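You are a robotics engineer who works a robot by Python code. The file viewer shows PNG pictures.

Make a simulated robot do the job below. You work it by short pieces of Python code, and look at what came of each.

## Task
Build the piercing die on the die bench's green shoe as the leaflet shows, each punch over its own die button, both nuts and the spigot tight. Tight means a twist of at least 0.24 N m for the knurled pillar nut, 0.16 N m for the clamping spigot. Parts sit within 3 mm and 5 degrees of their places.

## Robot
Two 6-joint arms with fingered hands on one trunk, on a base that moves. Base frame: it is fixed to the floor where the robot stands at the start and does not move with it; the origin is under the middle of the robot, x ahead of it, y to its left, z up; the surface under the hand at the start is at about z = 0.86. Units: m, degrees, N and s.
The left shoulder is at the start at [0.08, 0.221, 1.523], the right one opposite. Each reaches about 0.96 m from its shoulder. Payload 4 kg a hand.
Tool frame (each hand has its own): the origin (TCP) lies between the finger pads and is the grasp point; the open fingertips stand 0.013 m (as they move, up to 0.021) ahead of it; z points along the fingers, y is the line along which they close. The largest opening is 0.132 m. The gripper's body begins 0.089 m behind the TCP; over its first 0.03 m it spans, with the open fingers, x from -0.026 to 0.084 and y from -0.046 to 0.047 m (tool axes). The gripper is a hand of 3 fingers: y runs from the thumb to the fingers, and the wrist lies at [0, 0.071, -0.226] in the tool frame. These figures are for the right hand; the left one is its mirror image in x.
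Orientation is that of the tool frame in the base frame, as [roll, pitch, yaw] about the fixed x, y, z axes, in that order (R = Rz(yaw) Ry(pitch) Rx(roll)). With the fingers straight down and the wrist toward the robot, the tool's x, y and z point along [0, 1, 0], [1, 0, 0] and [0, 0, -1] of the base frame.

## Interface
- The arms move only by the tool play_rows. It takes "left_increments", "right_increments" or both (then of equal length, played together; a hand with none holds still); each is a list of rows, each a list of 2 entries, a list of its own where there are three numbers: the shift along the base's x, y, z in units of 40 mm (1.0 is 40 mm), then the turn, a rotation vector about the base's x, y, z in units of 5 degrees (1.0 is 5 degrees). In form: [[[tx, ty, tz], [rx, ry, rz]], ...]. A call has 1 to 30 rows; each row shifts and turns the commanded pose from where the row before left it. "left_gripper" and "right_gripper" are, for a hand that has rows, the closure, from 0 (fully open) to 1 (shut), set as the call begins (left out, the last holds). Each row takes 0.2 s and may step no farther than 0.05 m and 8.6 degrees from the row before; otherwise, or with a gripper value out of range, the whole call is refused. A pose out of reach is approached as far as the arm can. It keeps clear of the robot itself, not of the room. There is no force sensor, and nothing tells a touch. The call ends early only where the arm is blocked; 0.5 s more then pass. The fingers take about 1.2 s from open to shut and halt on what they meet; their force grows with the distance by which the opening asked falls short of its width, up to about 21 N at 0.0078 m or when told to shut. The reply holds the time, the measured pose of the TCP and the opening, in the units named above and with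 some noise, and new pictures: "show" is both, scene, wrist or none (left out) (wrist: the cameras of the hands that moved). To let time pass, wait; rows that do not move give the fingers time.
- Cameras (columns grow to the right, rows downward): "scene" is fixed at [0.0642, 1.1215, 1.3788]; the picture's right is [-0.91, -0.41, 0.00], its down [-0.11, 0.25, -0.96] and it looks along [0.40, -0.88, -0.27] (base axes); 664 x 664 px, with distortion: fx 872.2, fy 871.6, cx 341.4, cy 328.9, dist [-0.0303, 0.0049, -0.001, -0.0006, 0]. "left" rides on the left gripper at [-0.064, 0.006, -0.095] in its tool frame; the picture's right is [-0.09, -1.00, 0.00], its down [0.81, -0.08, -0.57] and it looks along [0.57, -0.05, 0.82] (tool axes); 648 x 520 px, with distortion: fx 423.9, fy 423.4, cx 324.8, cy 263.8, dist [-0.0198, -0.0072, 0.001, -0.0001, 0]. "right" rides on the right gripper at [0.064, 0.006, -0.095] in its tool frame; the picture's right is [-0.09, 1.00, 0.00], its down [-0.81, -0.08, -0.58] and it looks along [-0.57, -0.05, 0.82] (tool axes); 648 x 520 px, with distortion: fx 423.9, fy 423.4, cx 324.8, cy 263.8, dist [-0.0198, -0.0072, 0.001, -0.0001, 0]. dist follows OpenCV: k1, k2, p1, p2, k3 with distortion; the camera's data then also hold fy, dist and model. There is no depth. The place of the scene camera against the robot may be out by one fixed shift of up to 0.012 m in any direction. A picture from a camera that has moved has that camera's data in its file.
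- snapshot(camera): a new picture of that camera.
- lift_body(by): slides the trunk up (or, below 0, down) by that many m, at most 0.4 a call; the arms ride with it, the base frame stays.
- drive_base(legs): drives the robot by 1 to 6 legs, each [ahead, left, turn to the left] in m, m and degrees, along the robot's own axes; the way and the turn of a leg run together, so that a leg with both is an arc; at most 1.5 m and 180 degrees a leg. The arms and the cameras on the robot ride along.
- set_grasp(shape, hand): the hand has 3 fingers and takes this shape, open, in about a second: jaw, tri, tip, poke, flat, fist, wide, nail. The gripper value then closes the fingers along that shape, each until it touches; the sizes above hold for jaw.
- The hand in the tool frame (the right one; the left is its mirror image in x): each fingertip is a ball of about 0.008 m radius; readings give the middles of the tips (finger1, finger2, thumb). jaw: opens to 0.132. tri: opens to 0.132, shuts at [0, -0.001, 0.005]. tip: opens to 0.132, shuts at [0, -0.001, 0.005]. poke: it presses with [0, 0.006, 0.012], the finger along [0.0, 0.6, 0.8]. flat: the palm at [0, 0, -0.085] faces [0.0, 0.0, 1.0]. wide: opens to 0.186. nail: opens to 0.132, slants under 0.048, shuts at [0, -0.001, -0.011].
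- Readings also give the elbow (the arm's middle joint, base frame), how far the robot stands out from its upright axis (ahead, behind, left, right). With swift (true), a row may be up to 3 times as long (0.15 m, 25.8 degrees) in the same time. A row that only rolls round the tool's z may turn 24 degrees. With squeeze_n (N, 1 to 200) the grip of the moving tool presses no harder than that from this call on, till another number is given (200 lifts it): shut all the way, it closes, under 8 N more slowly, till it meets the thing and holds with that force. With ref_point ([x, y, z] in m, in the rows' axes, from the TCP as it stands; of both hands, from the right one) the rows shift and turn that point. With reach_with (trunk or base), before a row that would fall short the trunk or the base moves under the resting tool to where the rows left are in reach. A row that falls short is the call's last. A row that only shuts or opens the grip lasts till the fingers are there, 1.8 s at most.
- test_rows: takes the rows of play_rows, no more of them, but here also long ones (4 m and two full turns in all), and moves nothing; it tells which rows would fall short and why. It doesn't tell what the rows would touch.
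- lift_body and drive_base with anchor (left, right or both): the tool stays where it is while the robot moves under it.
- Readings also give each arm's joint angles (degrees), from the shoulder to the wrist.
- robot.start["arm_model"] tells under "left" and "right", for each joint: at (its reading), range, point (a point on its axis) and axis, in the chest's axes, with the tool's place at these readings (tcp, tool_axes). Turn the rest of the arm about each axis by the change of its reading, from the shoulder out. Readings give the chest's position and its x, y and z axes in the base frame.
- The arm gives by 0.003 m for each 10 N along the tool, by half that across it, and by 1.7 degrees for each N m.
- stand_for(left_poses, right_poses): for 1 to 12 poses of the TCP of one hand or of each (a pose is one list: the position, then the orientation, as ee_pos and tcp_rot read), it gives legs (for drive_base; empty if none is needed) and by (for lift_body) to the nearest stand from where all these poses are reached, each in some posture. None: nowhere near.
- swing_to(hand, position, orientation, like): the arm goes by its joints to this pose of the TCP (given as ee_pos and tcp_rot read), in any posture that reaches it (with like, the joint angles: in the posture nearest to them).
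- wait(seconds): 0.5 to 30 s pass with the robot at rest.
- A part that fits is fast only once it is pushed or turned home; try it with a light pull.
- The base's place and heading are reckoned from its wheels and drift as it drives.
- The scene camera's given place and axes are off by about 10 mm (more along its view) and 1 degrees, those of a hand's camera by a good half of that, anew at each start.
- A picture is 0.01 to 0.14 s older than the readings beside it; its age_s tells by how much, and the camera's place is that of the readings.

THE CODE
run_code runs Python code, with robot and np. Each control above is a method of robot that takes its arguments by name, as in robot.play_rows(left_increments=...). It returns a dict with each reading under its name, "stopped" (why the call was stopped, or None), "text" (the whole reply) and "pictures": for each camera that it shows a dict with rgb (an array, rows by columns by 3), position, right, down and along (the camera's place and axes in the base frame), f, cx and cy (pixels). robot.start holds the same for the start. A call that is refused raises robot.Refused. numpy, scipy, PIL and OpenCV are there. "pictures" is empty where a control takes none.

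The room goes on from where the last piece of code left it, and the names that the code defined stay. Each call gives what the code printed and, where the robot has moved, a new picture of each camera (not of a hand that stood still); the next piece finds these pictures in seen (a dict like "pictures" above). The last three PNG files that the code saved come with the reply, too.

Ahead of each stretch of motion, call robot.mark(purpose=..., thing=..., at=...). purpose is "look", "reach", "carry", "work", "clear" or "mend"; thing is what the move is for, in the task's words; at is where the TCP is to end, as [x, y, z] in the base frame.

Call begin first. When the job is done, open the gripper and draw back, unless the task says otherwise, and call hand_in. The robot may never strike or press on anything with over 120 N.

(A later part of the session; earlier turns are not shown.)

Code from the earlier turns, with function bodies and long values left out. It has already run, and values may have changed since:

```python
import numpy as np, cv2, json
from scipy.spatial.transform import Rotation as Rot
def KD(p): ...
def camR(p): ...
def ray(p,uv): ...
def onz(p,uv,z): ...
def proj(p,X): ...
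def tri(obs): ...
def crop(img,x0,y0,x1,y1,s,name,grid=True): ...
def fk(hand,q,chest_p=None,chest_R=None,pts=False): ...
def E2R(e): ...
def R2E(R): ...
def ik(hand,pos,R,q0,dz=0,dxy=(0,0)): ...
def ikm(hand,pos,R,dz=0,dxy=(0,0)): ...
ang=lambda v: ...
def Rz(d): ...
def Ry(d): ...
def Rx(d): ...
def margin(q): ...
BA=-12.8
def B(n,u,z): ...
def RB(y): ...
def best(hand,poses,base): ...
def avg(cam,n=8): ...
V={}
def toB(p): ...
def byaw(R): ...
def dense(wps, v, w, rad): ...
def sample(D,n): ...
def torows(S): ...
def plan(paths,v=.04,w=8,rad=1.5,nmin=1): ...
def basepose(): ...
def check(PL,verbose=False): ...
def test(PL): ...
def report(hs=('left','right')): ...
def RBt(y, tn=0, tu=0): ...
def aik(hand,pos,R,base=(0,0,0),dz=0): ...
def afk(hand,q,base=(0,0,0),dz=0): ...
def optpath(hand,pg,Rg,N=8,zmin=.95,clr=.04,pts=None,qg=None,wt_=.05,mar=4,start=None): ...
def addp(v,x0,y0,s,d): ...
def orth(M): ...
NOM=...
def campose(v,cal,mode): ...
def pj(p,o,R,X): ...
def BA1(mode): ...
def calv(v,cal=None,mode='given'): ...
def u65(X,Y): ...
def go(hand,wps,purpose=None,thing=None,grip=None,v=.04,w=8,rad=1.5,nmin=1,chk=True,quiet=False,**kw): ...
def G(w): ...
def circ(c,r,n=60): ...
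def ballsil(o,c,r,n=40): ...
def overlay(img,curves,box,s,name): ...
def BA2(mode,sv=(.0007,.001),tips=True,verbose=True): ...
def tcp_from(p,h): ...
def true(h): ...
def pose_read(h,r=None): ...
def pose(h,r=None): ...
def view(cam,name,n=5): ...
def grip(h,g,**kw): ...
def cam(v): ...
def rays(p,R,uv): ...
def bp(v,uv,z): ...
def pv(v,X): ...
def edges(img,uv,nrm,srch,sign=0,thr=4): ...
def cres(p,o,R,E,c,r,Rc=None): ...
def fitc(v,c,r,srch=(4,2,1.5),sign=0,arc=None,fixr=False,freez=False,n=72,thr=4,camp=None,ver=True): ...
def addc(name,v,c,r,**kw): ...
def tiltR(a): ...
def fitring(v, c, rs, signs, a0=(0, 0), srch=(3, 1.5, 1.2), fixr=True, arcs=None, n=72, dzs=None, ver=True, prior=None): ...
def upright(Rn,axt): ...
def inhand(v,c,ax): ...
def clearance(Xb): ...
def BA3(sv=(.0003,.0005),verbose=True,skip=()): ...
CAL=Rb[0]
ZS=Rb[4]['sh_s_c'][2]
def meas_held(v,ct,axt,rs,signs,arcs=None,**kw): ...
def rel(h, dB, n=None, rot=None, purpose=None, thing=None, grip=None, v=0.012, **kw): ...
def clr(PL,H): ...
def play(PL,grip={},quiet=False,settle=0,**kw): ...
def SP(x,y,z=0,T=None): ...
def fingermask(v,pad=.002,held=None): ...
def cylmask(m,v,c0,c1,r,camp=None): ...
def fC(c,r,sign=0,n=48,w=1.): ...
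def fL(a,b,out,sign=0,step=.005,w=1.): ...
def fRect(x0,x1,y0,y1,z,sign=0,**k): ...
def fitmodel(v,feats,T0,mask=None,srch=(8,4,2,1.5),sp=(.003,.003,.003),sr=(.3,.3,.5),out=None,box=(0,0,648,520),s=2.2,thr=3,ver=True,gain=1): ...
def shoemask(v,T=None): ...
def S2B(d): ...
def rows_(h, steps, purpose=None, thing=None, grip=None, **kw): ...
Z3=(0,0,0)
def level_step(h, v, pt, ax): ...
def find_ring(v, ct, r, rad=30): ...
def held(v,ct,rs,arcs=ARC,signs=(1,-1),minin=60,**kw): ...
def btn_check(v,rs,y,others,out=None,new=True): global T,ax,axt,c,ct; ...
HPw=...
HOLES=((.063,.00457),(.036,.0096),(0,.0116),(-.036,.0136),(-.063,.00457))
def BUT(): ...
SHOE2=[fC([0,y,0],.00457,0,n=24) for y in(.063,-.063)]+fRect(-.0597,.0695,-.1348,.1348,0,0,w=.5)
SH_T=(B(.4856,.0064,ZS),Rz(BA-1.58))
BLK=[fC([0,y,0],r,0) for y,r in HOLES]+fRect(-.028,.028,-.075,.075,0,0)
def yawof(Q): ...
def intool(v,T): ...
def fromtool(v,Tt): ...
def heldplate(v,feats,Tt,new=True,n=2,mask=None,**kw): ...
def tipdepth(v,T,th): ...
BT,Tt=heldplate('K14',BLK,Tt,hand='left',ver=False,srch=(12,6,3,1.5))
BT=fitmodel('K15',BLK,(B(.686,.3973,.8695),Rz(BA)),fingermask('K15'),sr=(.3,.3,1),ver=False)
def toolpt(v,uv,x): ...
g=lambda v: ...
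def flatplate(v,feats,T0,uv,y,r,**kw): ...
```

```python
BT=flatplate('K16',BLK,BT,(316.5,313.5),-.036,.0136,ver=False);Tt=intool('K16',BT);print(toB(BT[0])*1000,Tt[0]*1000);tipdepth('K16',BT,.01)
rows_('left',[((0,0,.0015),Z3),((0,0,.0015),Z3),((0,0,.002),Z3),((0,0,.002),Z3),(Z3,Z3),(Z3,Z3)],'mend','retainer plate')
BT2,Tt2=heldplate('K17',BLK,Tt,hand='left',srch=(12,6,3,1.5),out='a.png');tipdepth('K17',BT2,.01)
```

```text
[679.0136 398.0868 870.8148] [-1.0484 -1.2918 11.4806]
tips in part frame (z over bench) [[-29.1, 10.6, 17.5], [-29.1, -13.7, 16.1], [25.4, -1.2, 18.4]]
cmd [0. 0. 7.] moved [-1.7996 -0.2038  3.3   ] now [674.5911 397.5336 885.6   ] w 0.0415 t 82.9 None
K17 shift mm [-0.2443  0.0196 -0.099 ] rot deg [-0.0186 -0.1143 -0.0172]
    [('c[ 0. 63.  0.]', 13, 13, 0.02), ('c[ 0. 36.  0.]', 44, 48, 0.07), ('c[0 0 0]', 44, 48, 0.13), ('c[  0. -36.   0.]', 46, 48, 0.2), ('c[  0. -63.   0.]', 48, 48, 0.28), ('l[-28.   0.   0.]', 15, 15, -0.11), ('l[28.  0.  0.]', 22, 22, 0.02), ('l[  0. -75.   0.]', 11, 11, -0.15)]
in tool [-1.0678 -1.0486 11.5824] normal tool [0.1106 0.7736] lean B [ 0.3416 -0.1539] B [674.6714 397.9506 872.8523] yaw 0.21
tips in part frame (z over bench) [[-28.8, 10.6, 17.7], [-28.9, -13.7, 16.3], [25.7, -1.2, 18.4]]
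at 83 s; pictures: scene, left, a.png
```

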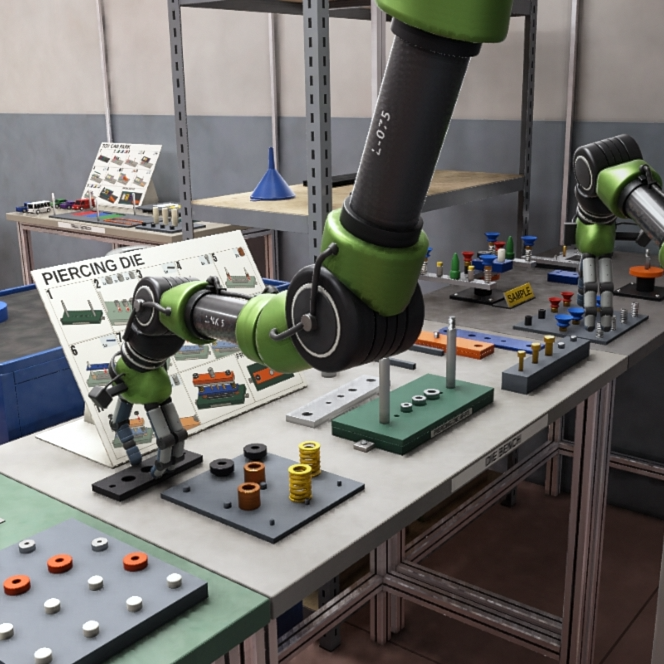

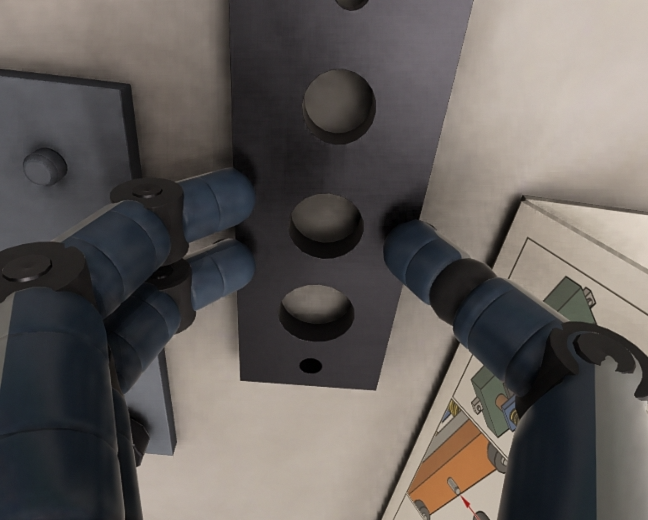

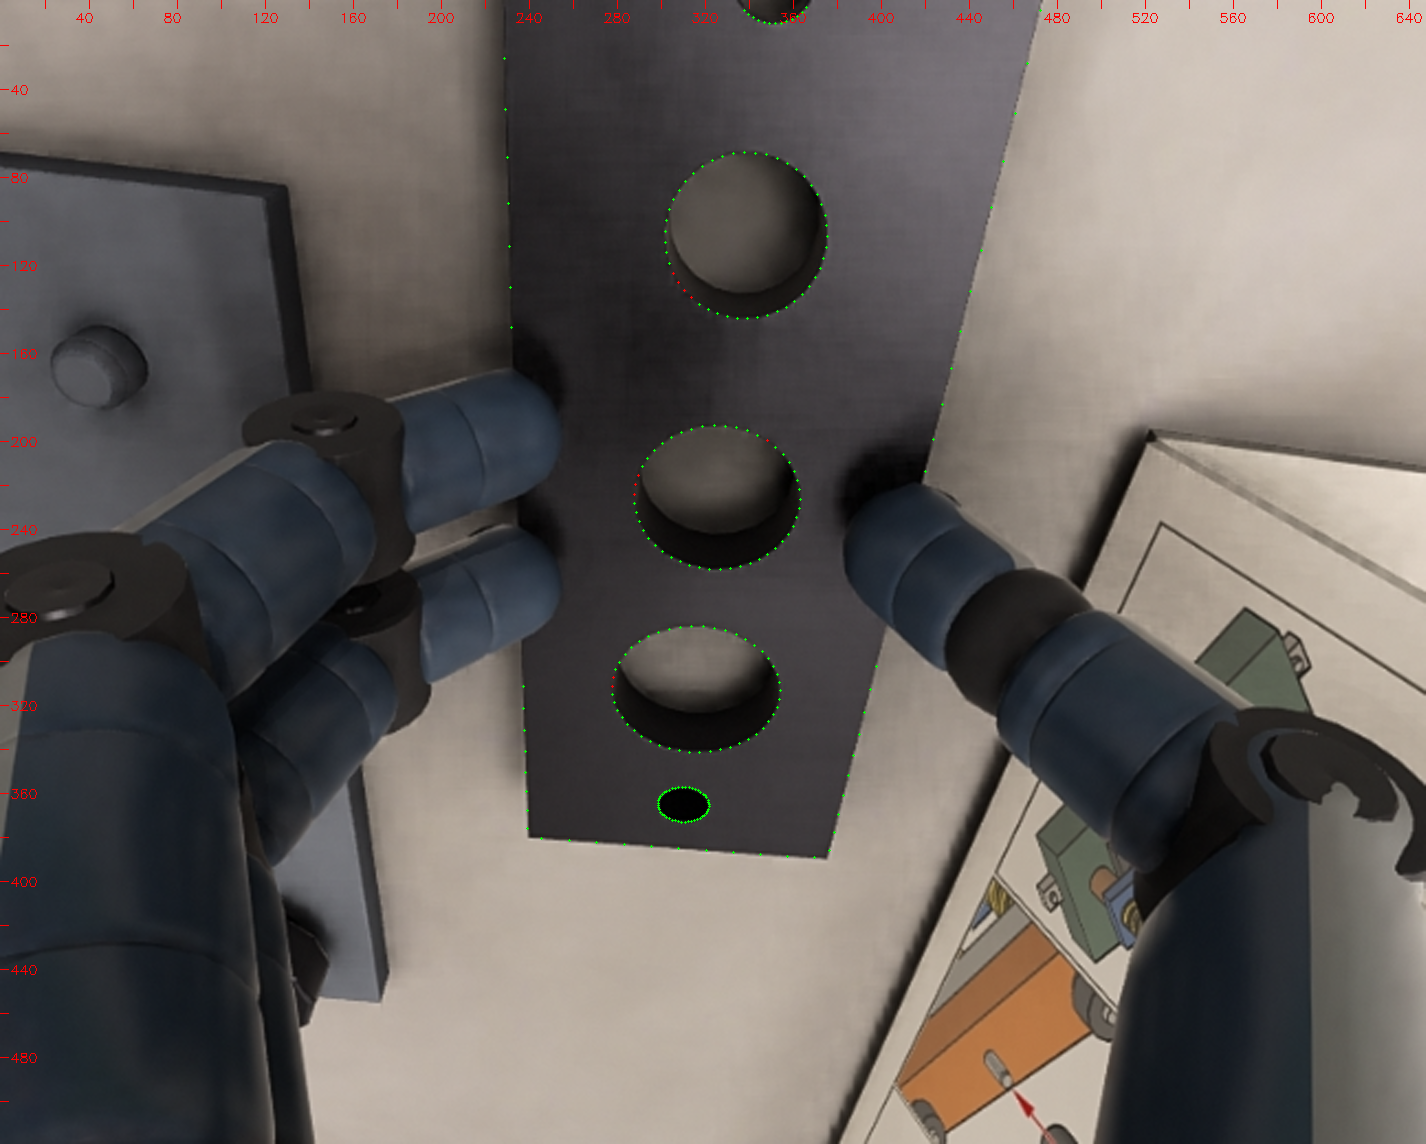

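```python
Tt=Tt2
def tcp_for(Tt,Tw):   # tool pose that puts the held part's frame at Tw
    R=Tw[1]@Tt[1].T;return Tw[0]-R@Tt[0],R
w1=tcp_for(Tt,(B(.672,.385,.881),Rz(BA)));w2=tcp_for(Tt,(B(.665,.26,.886),Rz(BA-.6)))
go('left',[w1,w2],'carry','retainer plate',v=.016,rad=1.5)
BT2,Tt=heldplate('K18',BLK,Tt,hand='left',ver=False)
```

```text
left B [0.6661 0.2592 0.8989] byaw 269.19 z [-0.0152 -0.004  -0.9999] w 0.0415 [-10.4, 20.4, 0.0, 66.5, -20.8, -52.6, -145.5]
t 85.6 stopped None base [0.0713, 0.2981, -30.1] chest z 1.5219
  err mm [2.0007 0.2804 1.296 ] deg [-0.108   0.1209 -0.1364]
in tool [-1.1171 -1.0417 11.606 ] normal tool [0.0722 0.852 ] lean B [0.0163 0.1716] B [666.9776 260.3008 887.2685] yaw -0.72
at 86 s; pictures: scene, left
```

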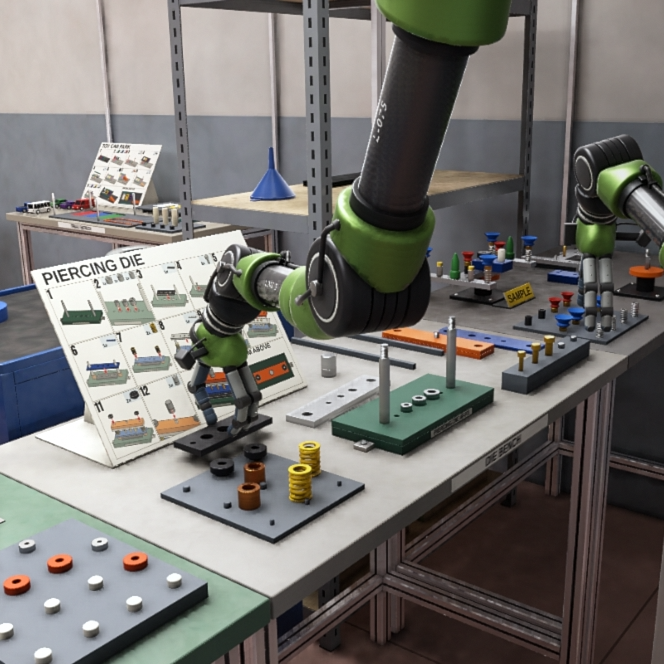

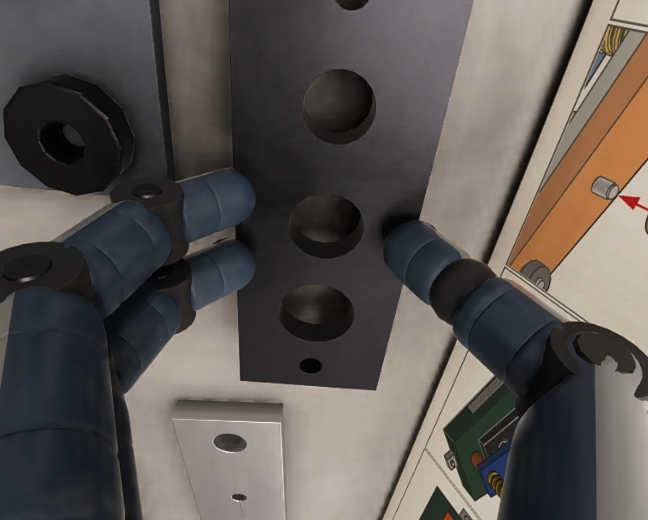

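```python
Q=SH_T[1];zt=ZS+.028
wps=[tcp_for(Tt,(B(n,u,z),Q)) for n,u,z in((.635,.19,zt),(.59,.12,zt),(.578,.055,zt),(.55,.009,zt),(.52,.0056,zt))]+[tcp_for(Tt,(SP(0,0,.028),Q))]
def platepts(Tt,hx,hy,th): return np.array([Tt[0]+Tt[1]@[x,y,-th] for x in np.linspace(-hx,hx,5) for y in np.linspace(-hy,hy,13)])
PL=plan({'left':wps},v=.02,rad=1.0);check(PL);clr(PL,platepts(Tt,.028,.075,.01));clr(PL,HPw)
```

```text
left 19 margins [26, 26, 28, 30, 31, 33, 36, 38, 40, 43, 45, 47, 50, 49, 46, 45, 48, 49, 47, 46] end [ -44.   29.    0.   58.  -36.  -69. -113.]
[0.034, 0.038, 0.047, 0.057, 0.066, 0.076, 0.085, 0.085, 0.074, 0.067, 0.062, 0.059, 0.054, 0.047, 0.037, 0.027, 0.015, 0.012, 0.013, 0.012]
[0.032, 0.036, 0.045, 0.055, 0.065, 0.075, 0.083, 0.064, 0.047, 0.034, 0.03, 0.027, 0.033, 0.044, 0.057, 0.048, 0.032, 0.017, 0.017, 0.017]
at 86 s; pictures: none, as the robot has not moved
```

```python
go('left',wps,'carry','retainer plate',v=.02,rad=1.0,settle=1)
def polymask(m,v,X):
    o,R=cam(v);Xc=(X-o)@R;Xc=Xc[Xc[:,2]>.015];p=V[v]
    uv=np.c_[p['f']*Xc[:,0]/Xc[:,2]+p['cx'],p['f']*Xc[:,1]/Xc[:,2]+p['cy']]
    cv2.fillConvexPoly(m,cv2.convexHull(np.round(np.clip(uv,-5000,5000)).astype(np.int32)),1);return m
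def boxmask(m,v,T,hx,hy,th,pad=.002):
    X=np.array([[x,y,z] for x in(-hx-pad,hx+pad) for y in np.linspace(-hy-pad,hy+pad,24) for z in(pad*.3,-th-pad*.3)]);return polymask(m,v,T[0]+X@T[1].T)
def rel_to(Ta,Tb,dz=0):
    d=Tb[1].T@(Ta[0]+Ta[1]@[0,0,dz]-Tb[0]);a=np.degrees(Rot.from_matrix(Tb[1].T@Ta[1]).as_rotvec());print('offset mm',d*1000,'rot deg',a);return d,a
PT,Tt=heldplate('K19',BLK,Tt,hand='left',ver=False)
m=boxmask(shoemask('K19'),'K19',PT,.028,.075,.01)
T=fitmodel('K19',SHOE2,SH_T,m,out='a.png');d,a=rel_to(PT,T,-.01)
view('right','KR2',3);crop(V['KR2']['rgb'],260,320,540,500,5,'b.png')
```

```text
left B [0.4826 0.0045 0.9254] byaw 268.25 z [-0.0098  0.0036 -0.9999] w 0.0412 [-44.3, 29.4, 0.0, 56.7, -36.3, -68.2, -111.9]
t 90.4 stopped None base [0.0713, 0.2981, -30.1] chest z 1.5216
  err mm [-2.1151 -0.8121  1.2869] deg [ 0.1802 -0.3377 -0.0829]
in tool [-1.008  -1.1148 12.091 ] normal tool [-0.2817  0.6668] lean B [-0.0937  0.0977] B [483.6101   5.5279 913.3386] yaw -1.69
K19 shift mm [0.7723 2.2651 1.3308] rot deg [0.0828 0.0025 0.1068]
    [('l[-60.   0.   0.]', 15, 16, -0.01), ('l[70.  0.  0.]', 26, 26, -0.02), ('l[   5. -135.    0.]', 20, 20, 0.03)]
offset mm [-2.7273 -3.178  17.4841] rot deg [-0.1779 -0.099  -0.2129]
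at 90 s; pictures: scene, left, a.png, b.png
```

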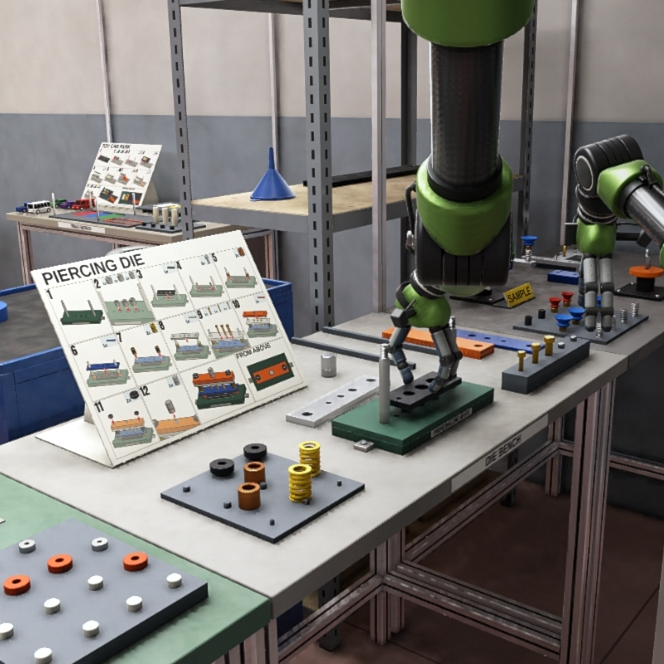

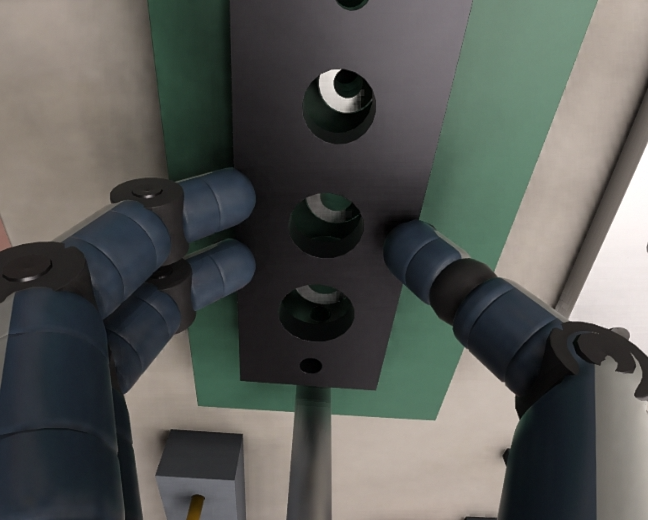

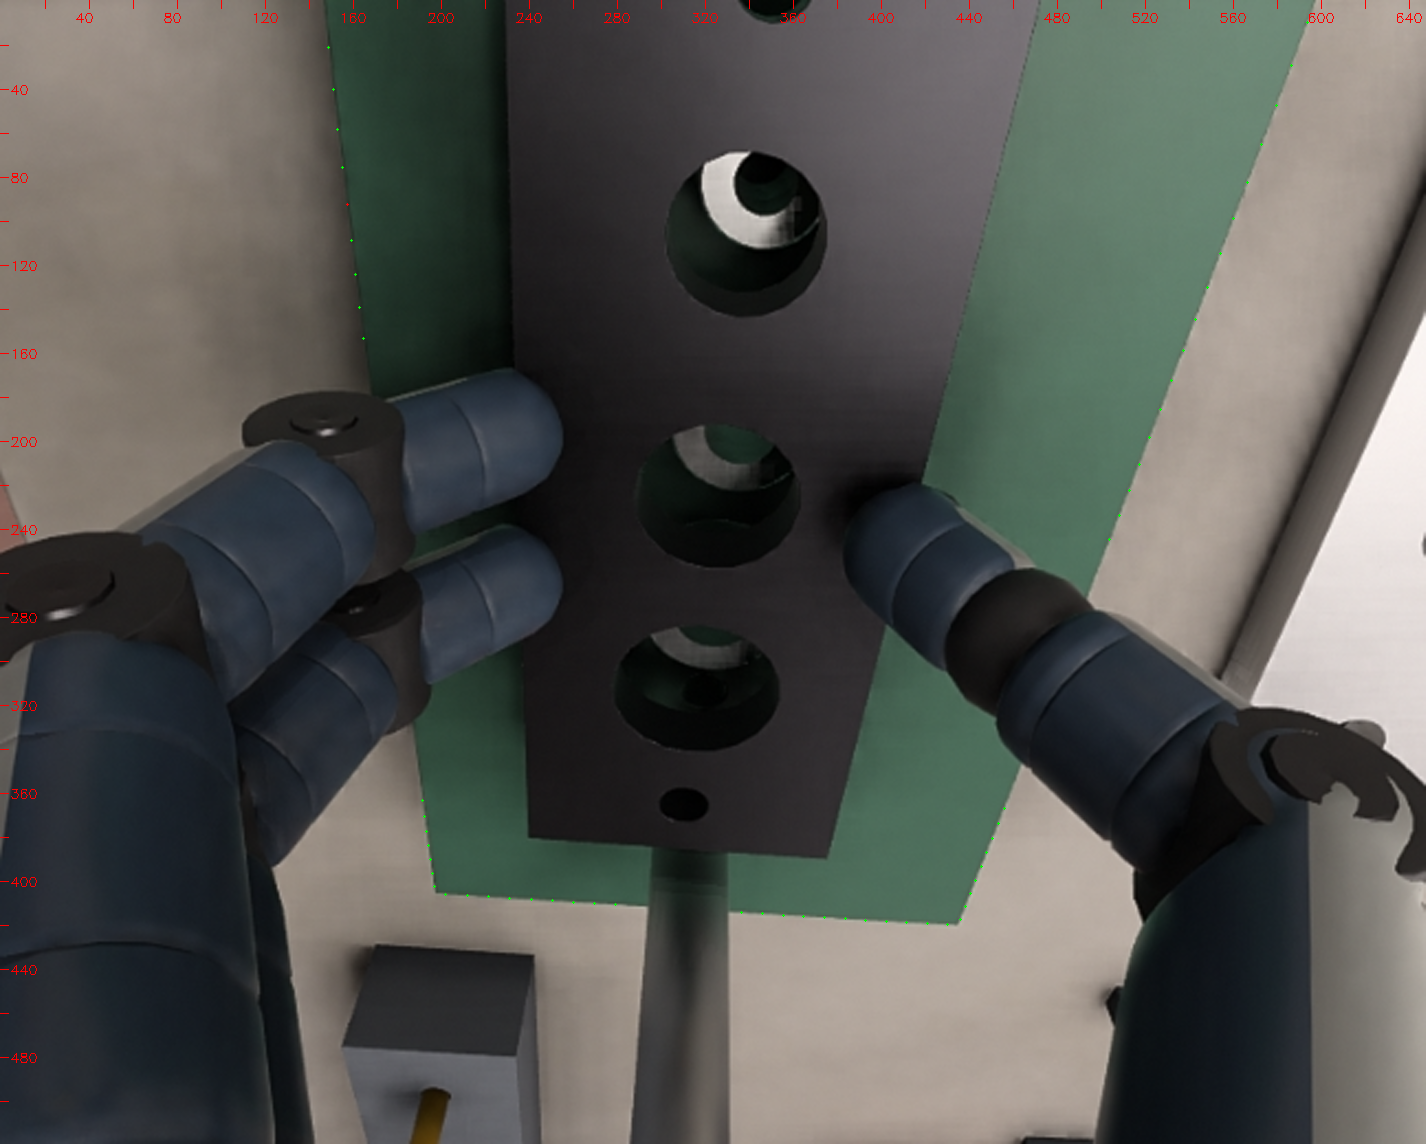

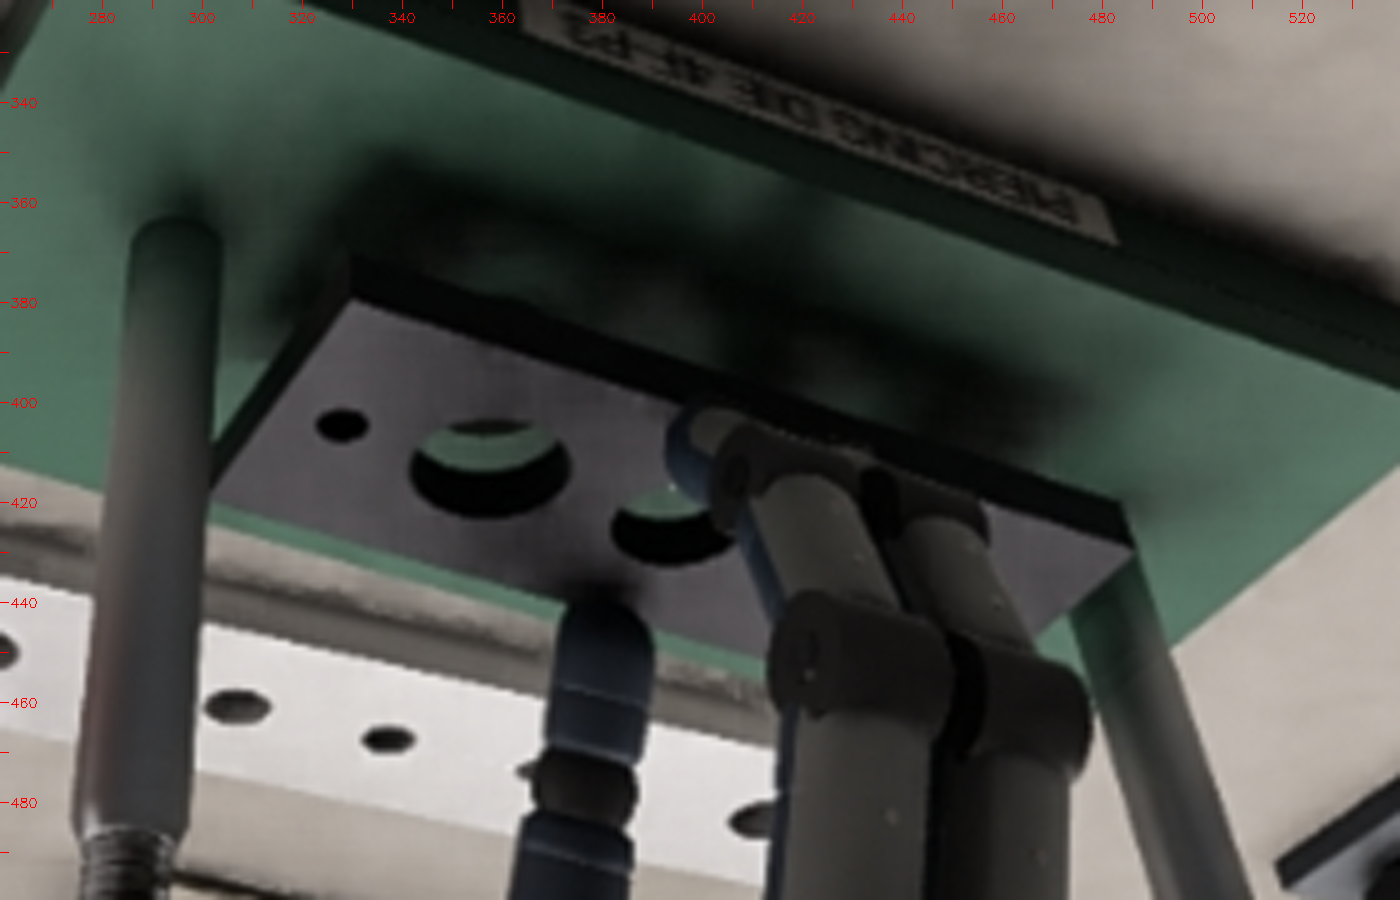

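```python
def platemask(v,PT,hx,hy,th,holes):
    m=boxmask(np.zeros(V[v]['rgb'].shape[:2],np.uint8),v,PT,hx,hy,th)
    for y,r in holes:
        a=polymask(np.zeros_like(m),v,PT[0]+circ([0,y,0],r-.0008)@PT[1].T);b=polymask(np.zeros_like(m),v,PT[0]+circ([0,y,-th],r-.0008)@PT[1].T)
        m[(a&b)>0]=0
    return m
BUTS=[fC([0,y,.010],ri,1,n=40) for y,ri in((.036,.0042),(0,.0057),(-.036,.0072))]+[fC([0,y,.010],ro,-1,n=48) for y,ro in((.036,.0085),(0,.0105),(-.036,.0125))]
def blk_check(v,out=None):
    global PT,Tt,T
    PT,Tt=heldplate(v,BLK,Tt,new=False,ver=False,thr=2)
    m=platemask(v,PT,.028,.075,.01,HOLES[1:4])|shoemask(v)
    T=fitmodel(v,SHOE2+BUTS,T,m,srch=(4,2,1.5),out=out,gain=1.6);return rel_to(PT,T,-.01)
d,a=blk_check('K19','a.png')
def other_check(v,feats,PT,hx,hy,th,out=None,ref=None,box=(260,320,540,500)):
    m=shoemask(v);P2=fitmodel(v,feats,PT,m,srch=(5,3,1.5),sr=(.2,.2,.5),ver=False,out=out,box=box,s=5,gain=1.6)
    T2=fitmodel(v,ref or SHOE2,SH_T,boxmask(m,v,P2,hx,hy,th),srch=(5,3,1.5),ver=False);return rel_to(P2,T2,-th)
other_check('KR2',BLK,PT,.028,.075,.01,'b.png');
```

```text
in tool [-1.0071 -1.1215 12.0885] normal tool [-0.2764  0.6245] lean B [-0.0516  0.0911] B [483.6167   5.5267 913.341 ] yaw -1.68
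K19 shift mm [ 0.0263 -0.1521  0.3254] rot deg [0.0609 0.191  0.0452]
    [('c[  0. -63.   0.]', 9, 24, 0.14), ('l[-60.   0.   0.]', 16, 17, 0.18), ('l[70.  0.  0.]', 26, 26, 0.18), ('l[   5. -135.    0.]', 20, 20, 0.43), ('c[ 0. 36. 10.]', 24, 27, 0.03), ('c[ 0.  0. 10.]', 8, 17, 0.08), ('c[  0. -36.  10.]', 11, 11, -0.13), ('c[ 0. 36. 10.]', 17, 21, -0.07), ('c[ 0.  0. 10.]', 10, 17, -0.05), ('c[  0. -36.  10.]', 14, 15, -0.23)]
offset mm [-2.8139 -3.0055 17.155 ] rot deg [-0.233  -0.2477 -0.2555]
offset mm [-4.1917 -2.914  19.1582] rot deg [-0.0173  0.0369  0.2106]
at 90 s; pictures: a.png, b.png
```

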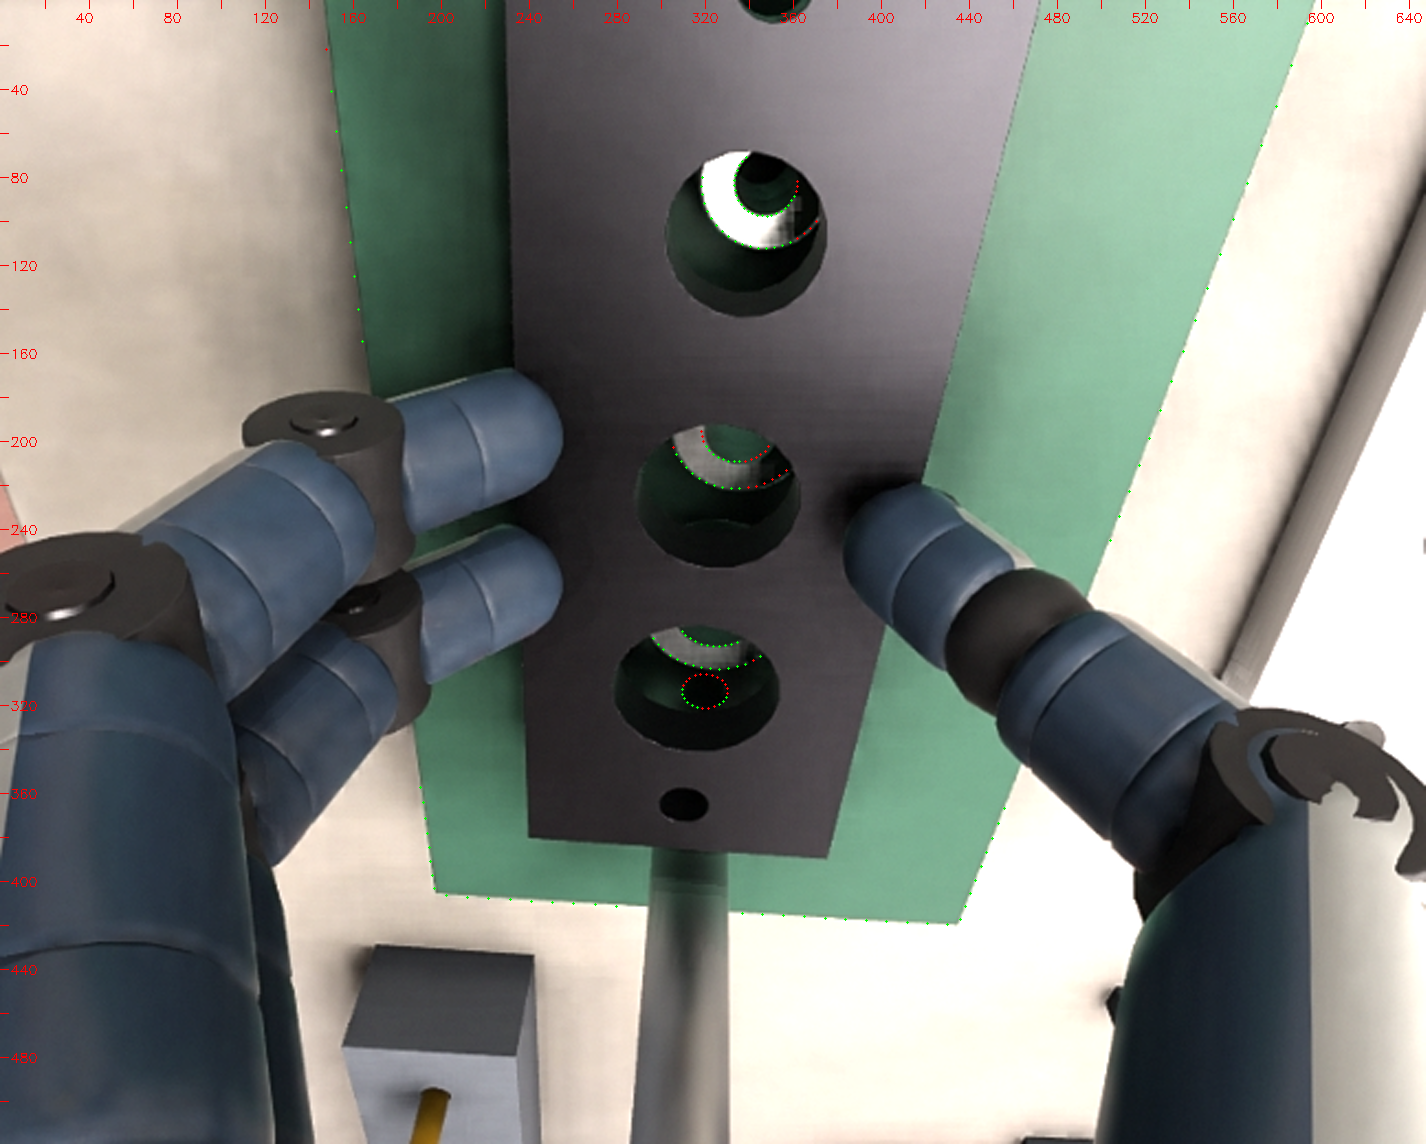

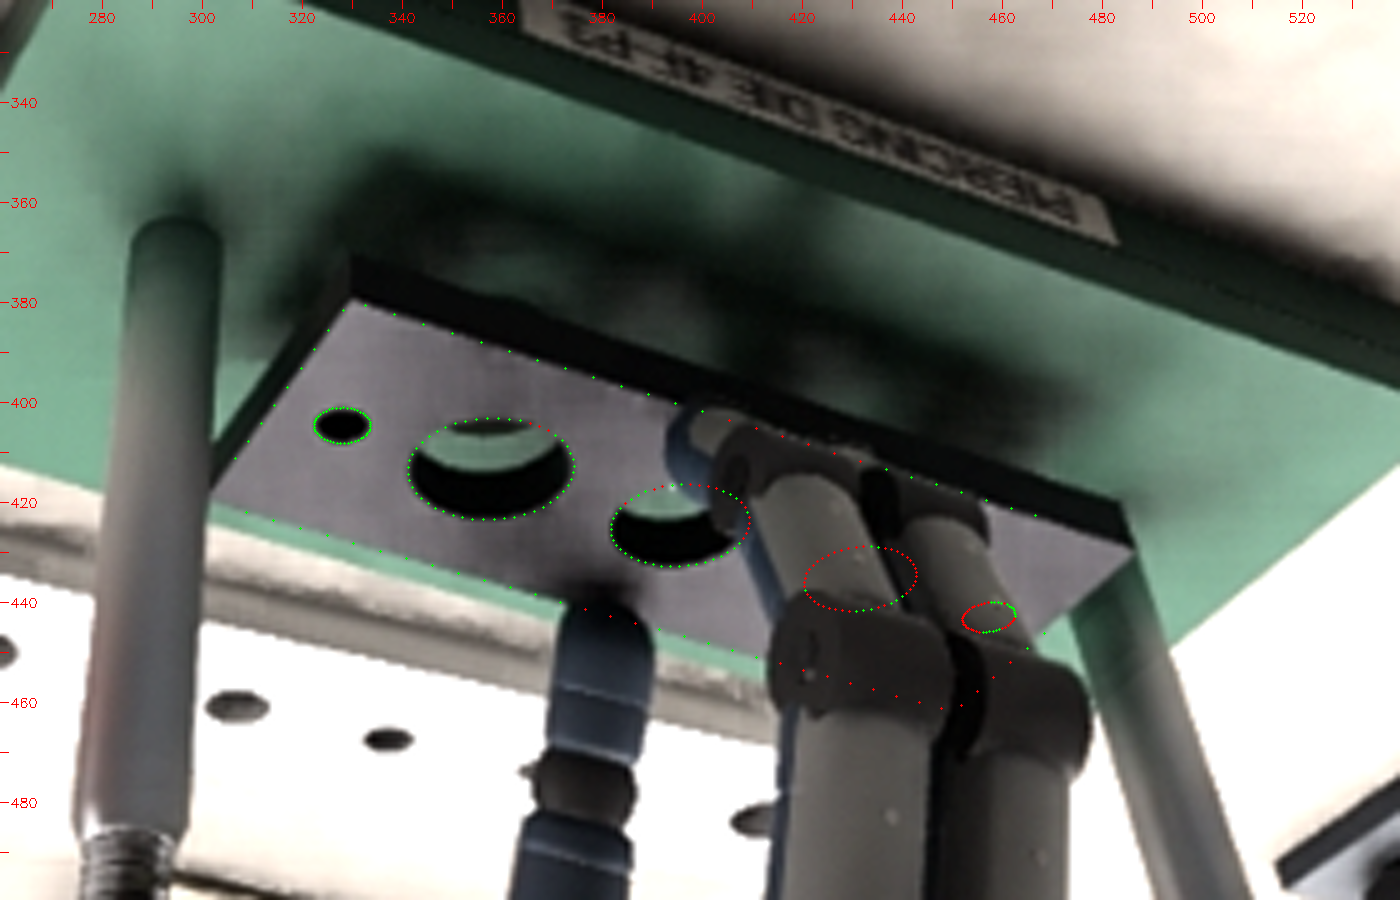

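```python
rows_('left',[(S2B([-d[0]*.5,-d[1]*.5,-.001]),(.1,.05,.12)),(S2B([-d[0]*.5,-d[1]*.5,-.002]),(.05,.05,.1)),((0,0,-.0025),Z3),(Z3,Z3)],'carry','retainer plate')
view('left','K20',3);d,a=blk_check('K20','a.png')
```

```text
cmd [ 2.8931  2.9293 -5.5   ] moved [ 3.2714  3.2044 -6.3   ] now [485.9181   7.0291 920.1   ] w 0.0412 t 91.5 None
in tool [-1.0205 -1.0988 12.0891] normal tool [-0.2953  0.7166] lean B [-0.0033  0.0092] B [487.2302   9.9342 906.7176] yaw -1.30
K20 shift mm [-0.0328 -0.0191 -1.1597] rot deg [ 0.083  -0.0679 -0.1362]
    [('c[  0. -63.   0.]', 0, 1, -1.35), ('l[-60.   0.   0.]', 11, 16, 0.84), ('l[70.  0.  0.]', 27, 27, 0.09), ('l[   5. -135.    0.]', 20, 20, 0.28), ('c[ 0. 36. 10.]', 40, 40, 0.03), ('c[ 0.  0. 10.]', 13, 40, 0.1), ('c[  0. -36.  10.]', 27, 27, 0.02), ('c[ 0. 36. 10.]', 18, 21, -0.09), ('c[ 0.  0. 10.]', 1, 14, -0.57), ('c[  0. -36.  10.]', 16, 18, -0.04)]
offset mm [ 0.7453  1.5259 11.6887] rot deg [-0.2358 -0.129   0.2612]
at 91 s; pictures: scene, left, a.png
```

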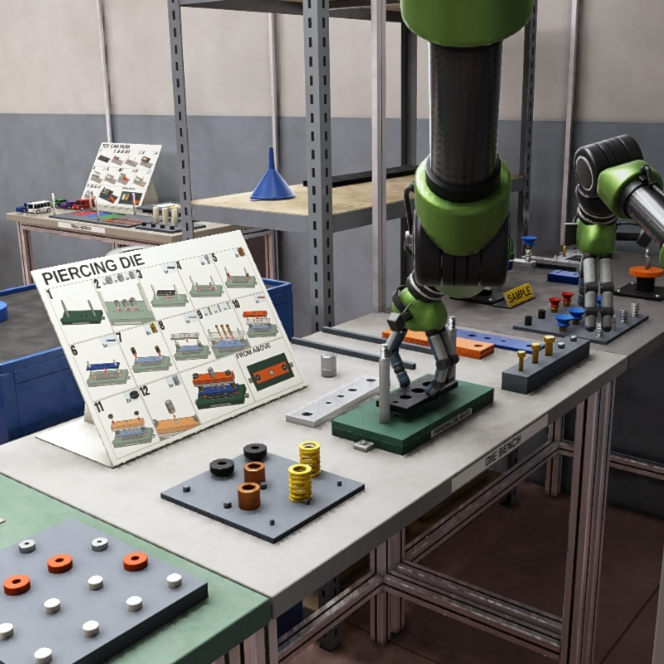

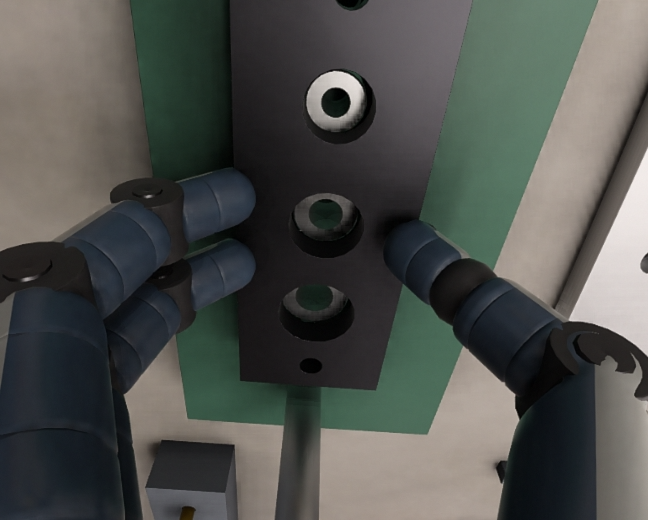

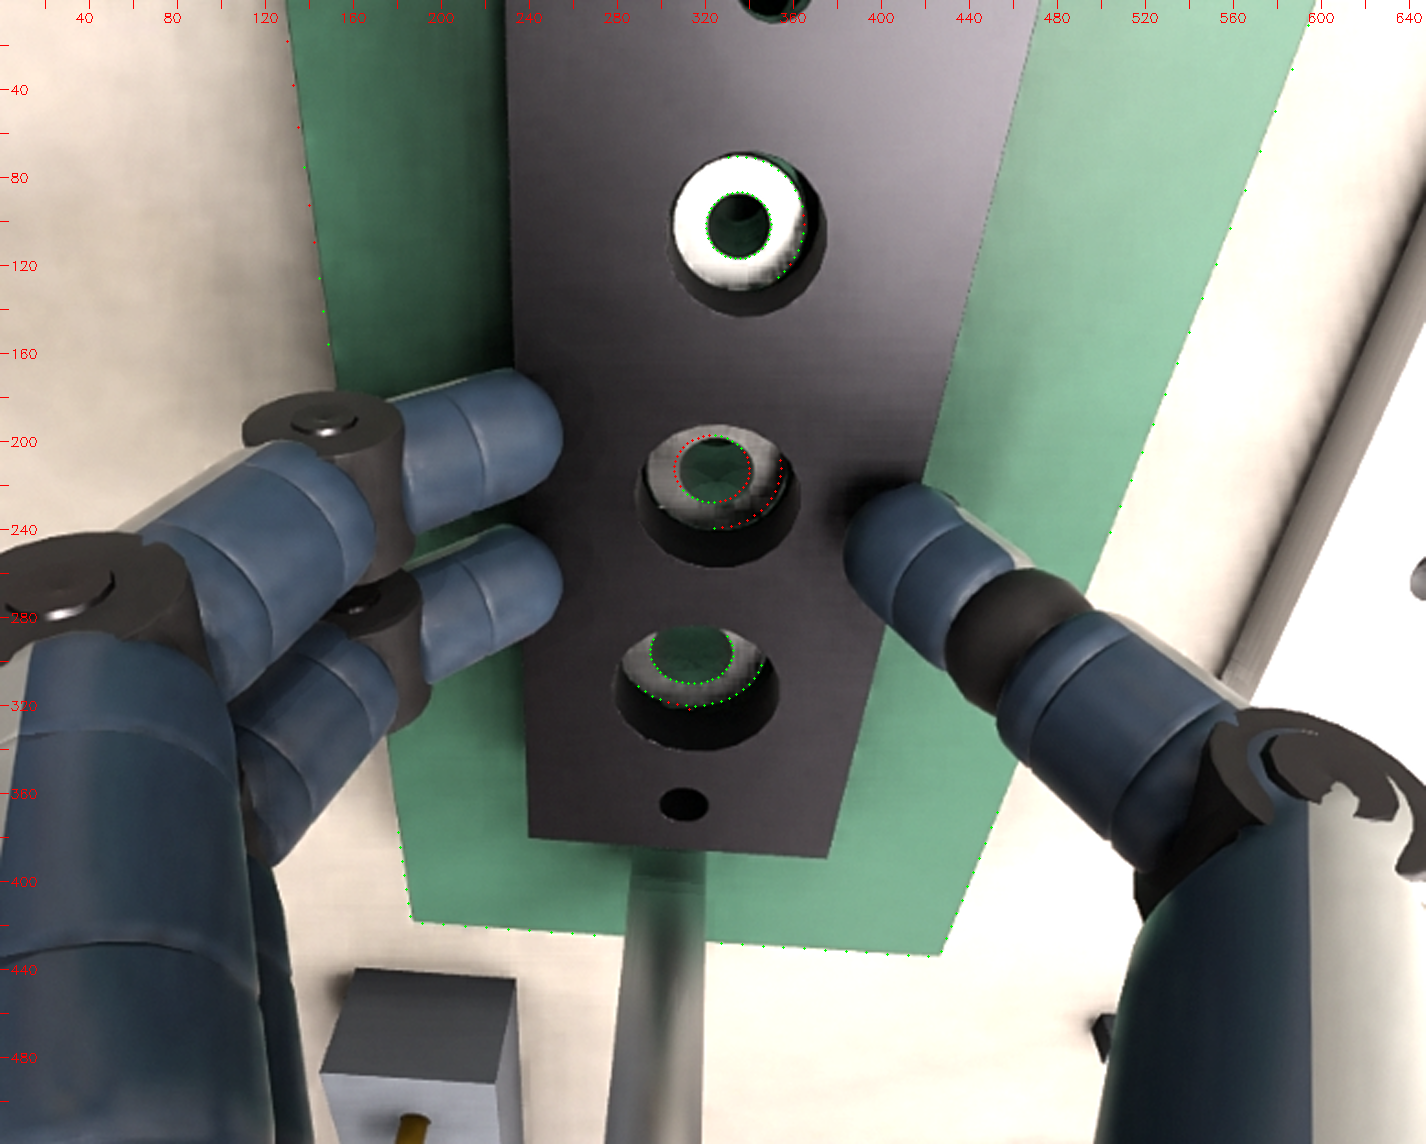

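```python
import inspect
view('left','K21',4); d,a=blk_check('K21',out='k21.png'); print(d,a)
```

```text
in tool [-1.0205 -1.1004 12.0915] normal tool [-0.297   0.7264] lean B [-0.0131  0.0112] B [487.2318   9.9341 906.7152] yaw -1.30
K21 shift mm [-0.0024  0.0028  0.0069] rot deg [ 0.0078 -0.0222 -0.0079]
    [('l[-60.   0.   0.]', 12, 16, 0.83), ('l[70.  0.  0.]', 27, 27, 0.14), ('l[   5. -135.    0.]', 20, 20, 0.29), ('c[ 0. 36. 10.]', 40, 40, 0.03), ('c[ 0.  0. 10.]', 13, 40, 0.16), ('c[  0. -36.  10.]', 27, 27, 0.0), ('c[ 0. 36. 10.]', 18, 21, -0.1), ('c[ 0.  0. 10.]', 2, 14, 0.21), ('c[  0. -36.  10.]', 15, 18, -0.09)]
offset mm [ 0.7552  1.5245 11.6789] rot deg [-0.2452 -0.1166  0.2687]
[0.0008 0.0015 0.0117] [-0.2452 -0.1166  0.2687]
at 91 s; pictures: k21.png
```

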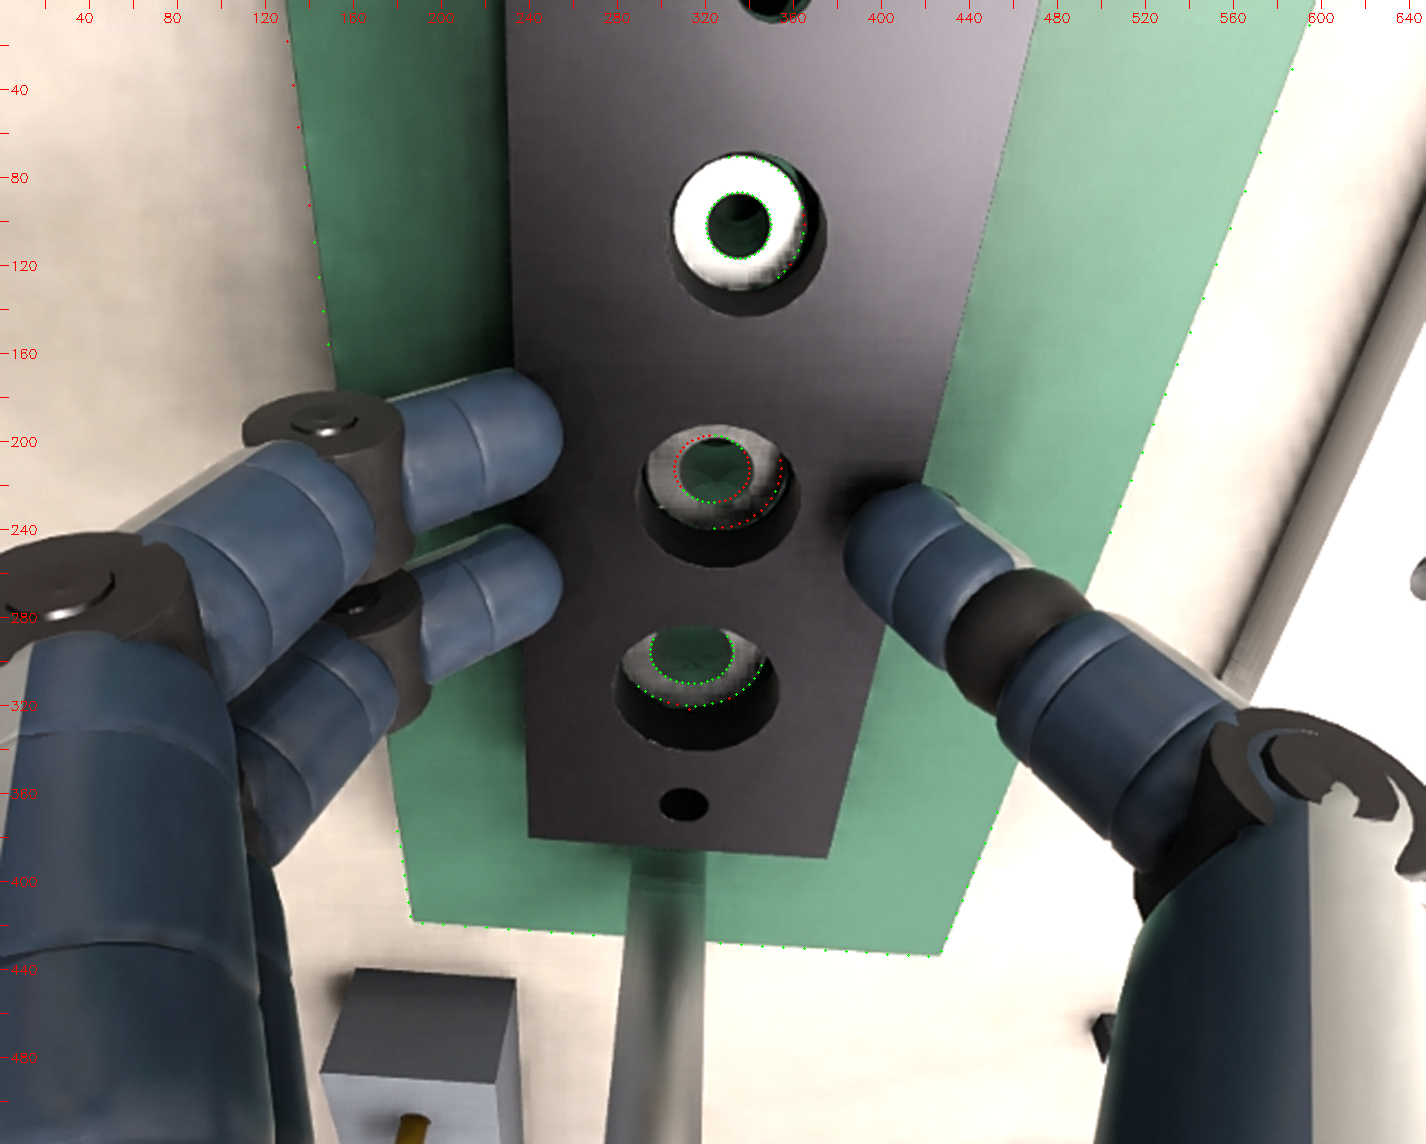

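```python
rows_('left',[((-.0006,-.0013,-.0005),(0,0,-.25)),(Z3,Z3)],'carry','retainer plate')
view('left','K22',3); d,a=blk_check('K22',out='k22.png')
```

```text
cmd [-0.6 -1.3 -0.5] moved [-1.906  -0.6381 -0.9   ] now [484.0121   6.391  919.2   ] w 0.0412 t 92.2 None
in tool [-1.0003 -1.1043 12.1109] normal tool [-0.314   0.7328] lean B [-0.0223  0.0285] B [486.1189   7.1135 905.7959] yaw -1.41
K22 shift mm [ 0.0127 -1.537  -0.0365] rot deg [-0.1301 -0.0299 -0.0297]
    [('c[  0. -63.   0.]', 0, 4, -1.2), ('l[-60.   0.   0.]', 16, 16, 0.67), ('l[70.  0.  0.]', 27, 27, 0.08), ('l[   5. -135.    0.]', 20, 20, 0.55), ('c[ 0. 36. 10.]', 40, 40, 0.05), ('c[ 0.  0. 10.]', 13, 40, -0.03), ('c[  0. -36.  10.]', 26, 26, -0.02), ('c[ 0. 36. 10.]', 27, 31, 0.09), ('c[ 0.  0. 10.]', 9, 24, 0.05), ('c[  0. -36.  10.]', 20, 21, -0.14)]
offset mm [-0.2836  0.18   10.8065] rot deg [-0.1319 -0.0969  0.1959]
at 92 s; pictures: scene, k22.png
```

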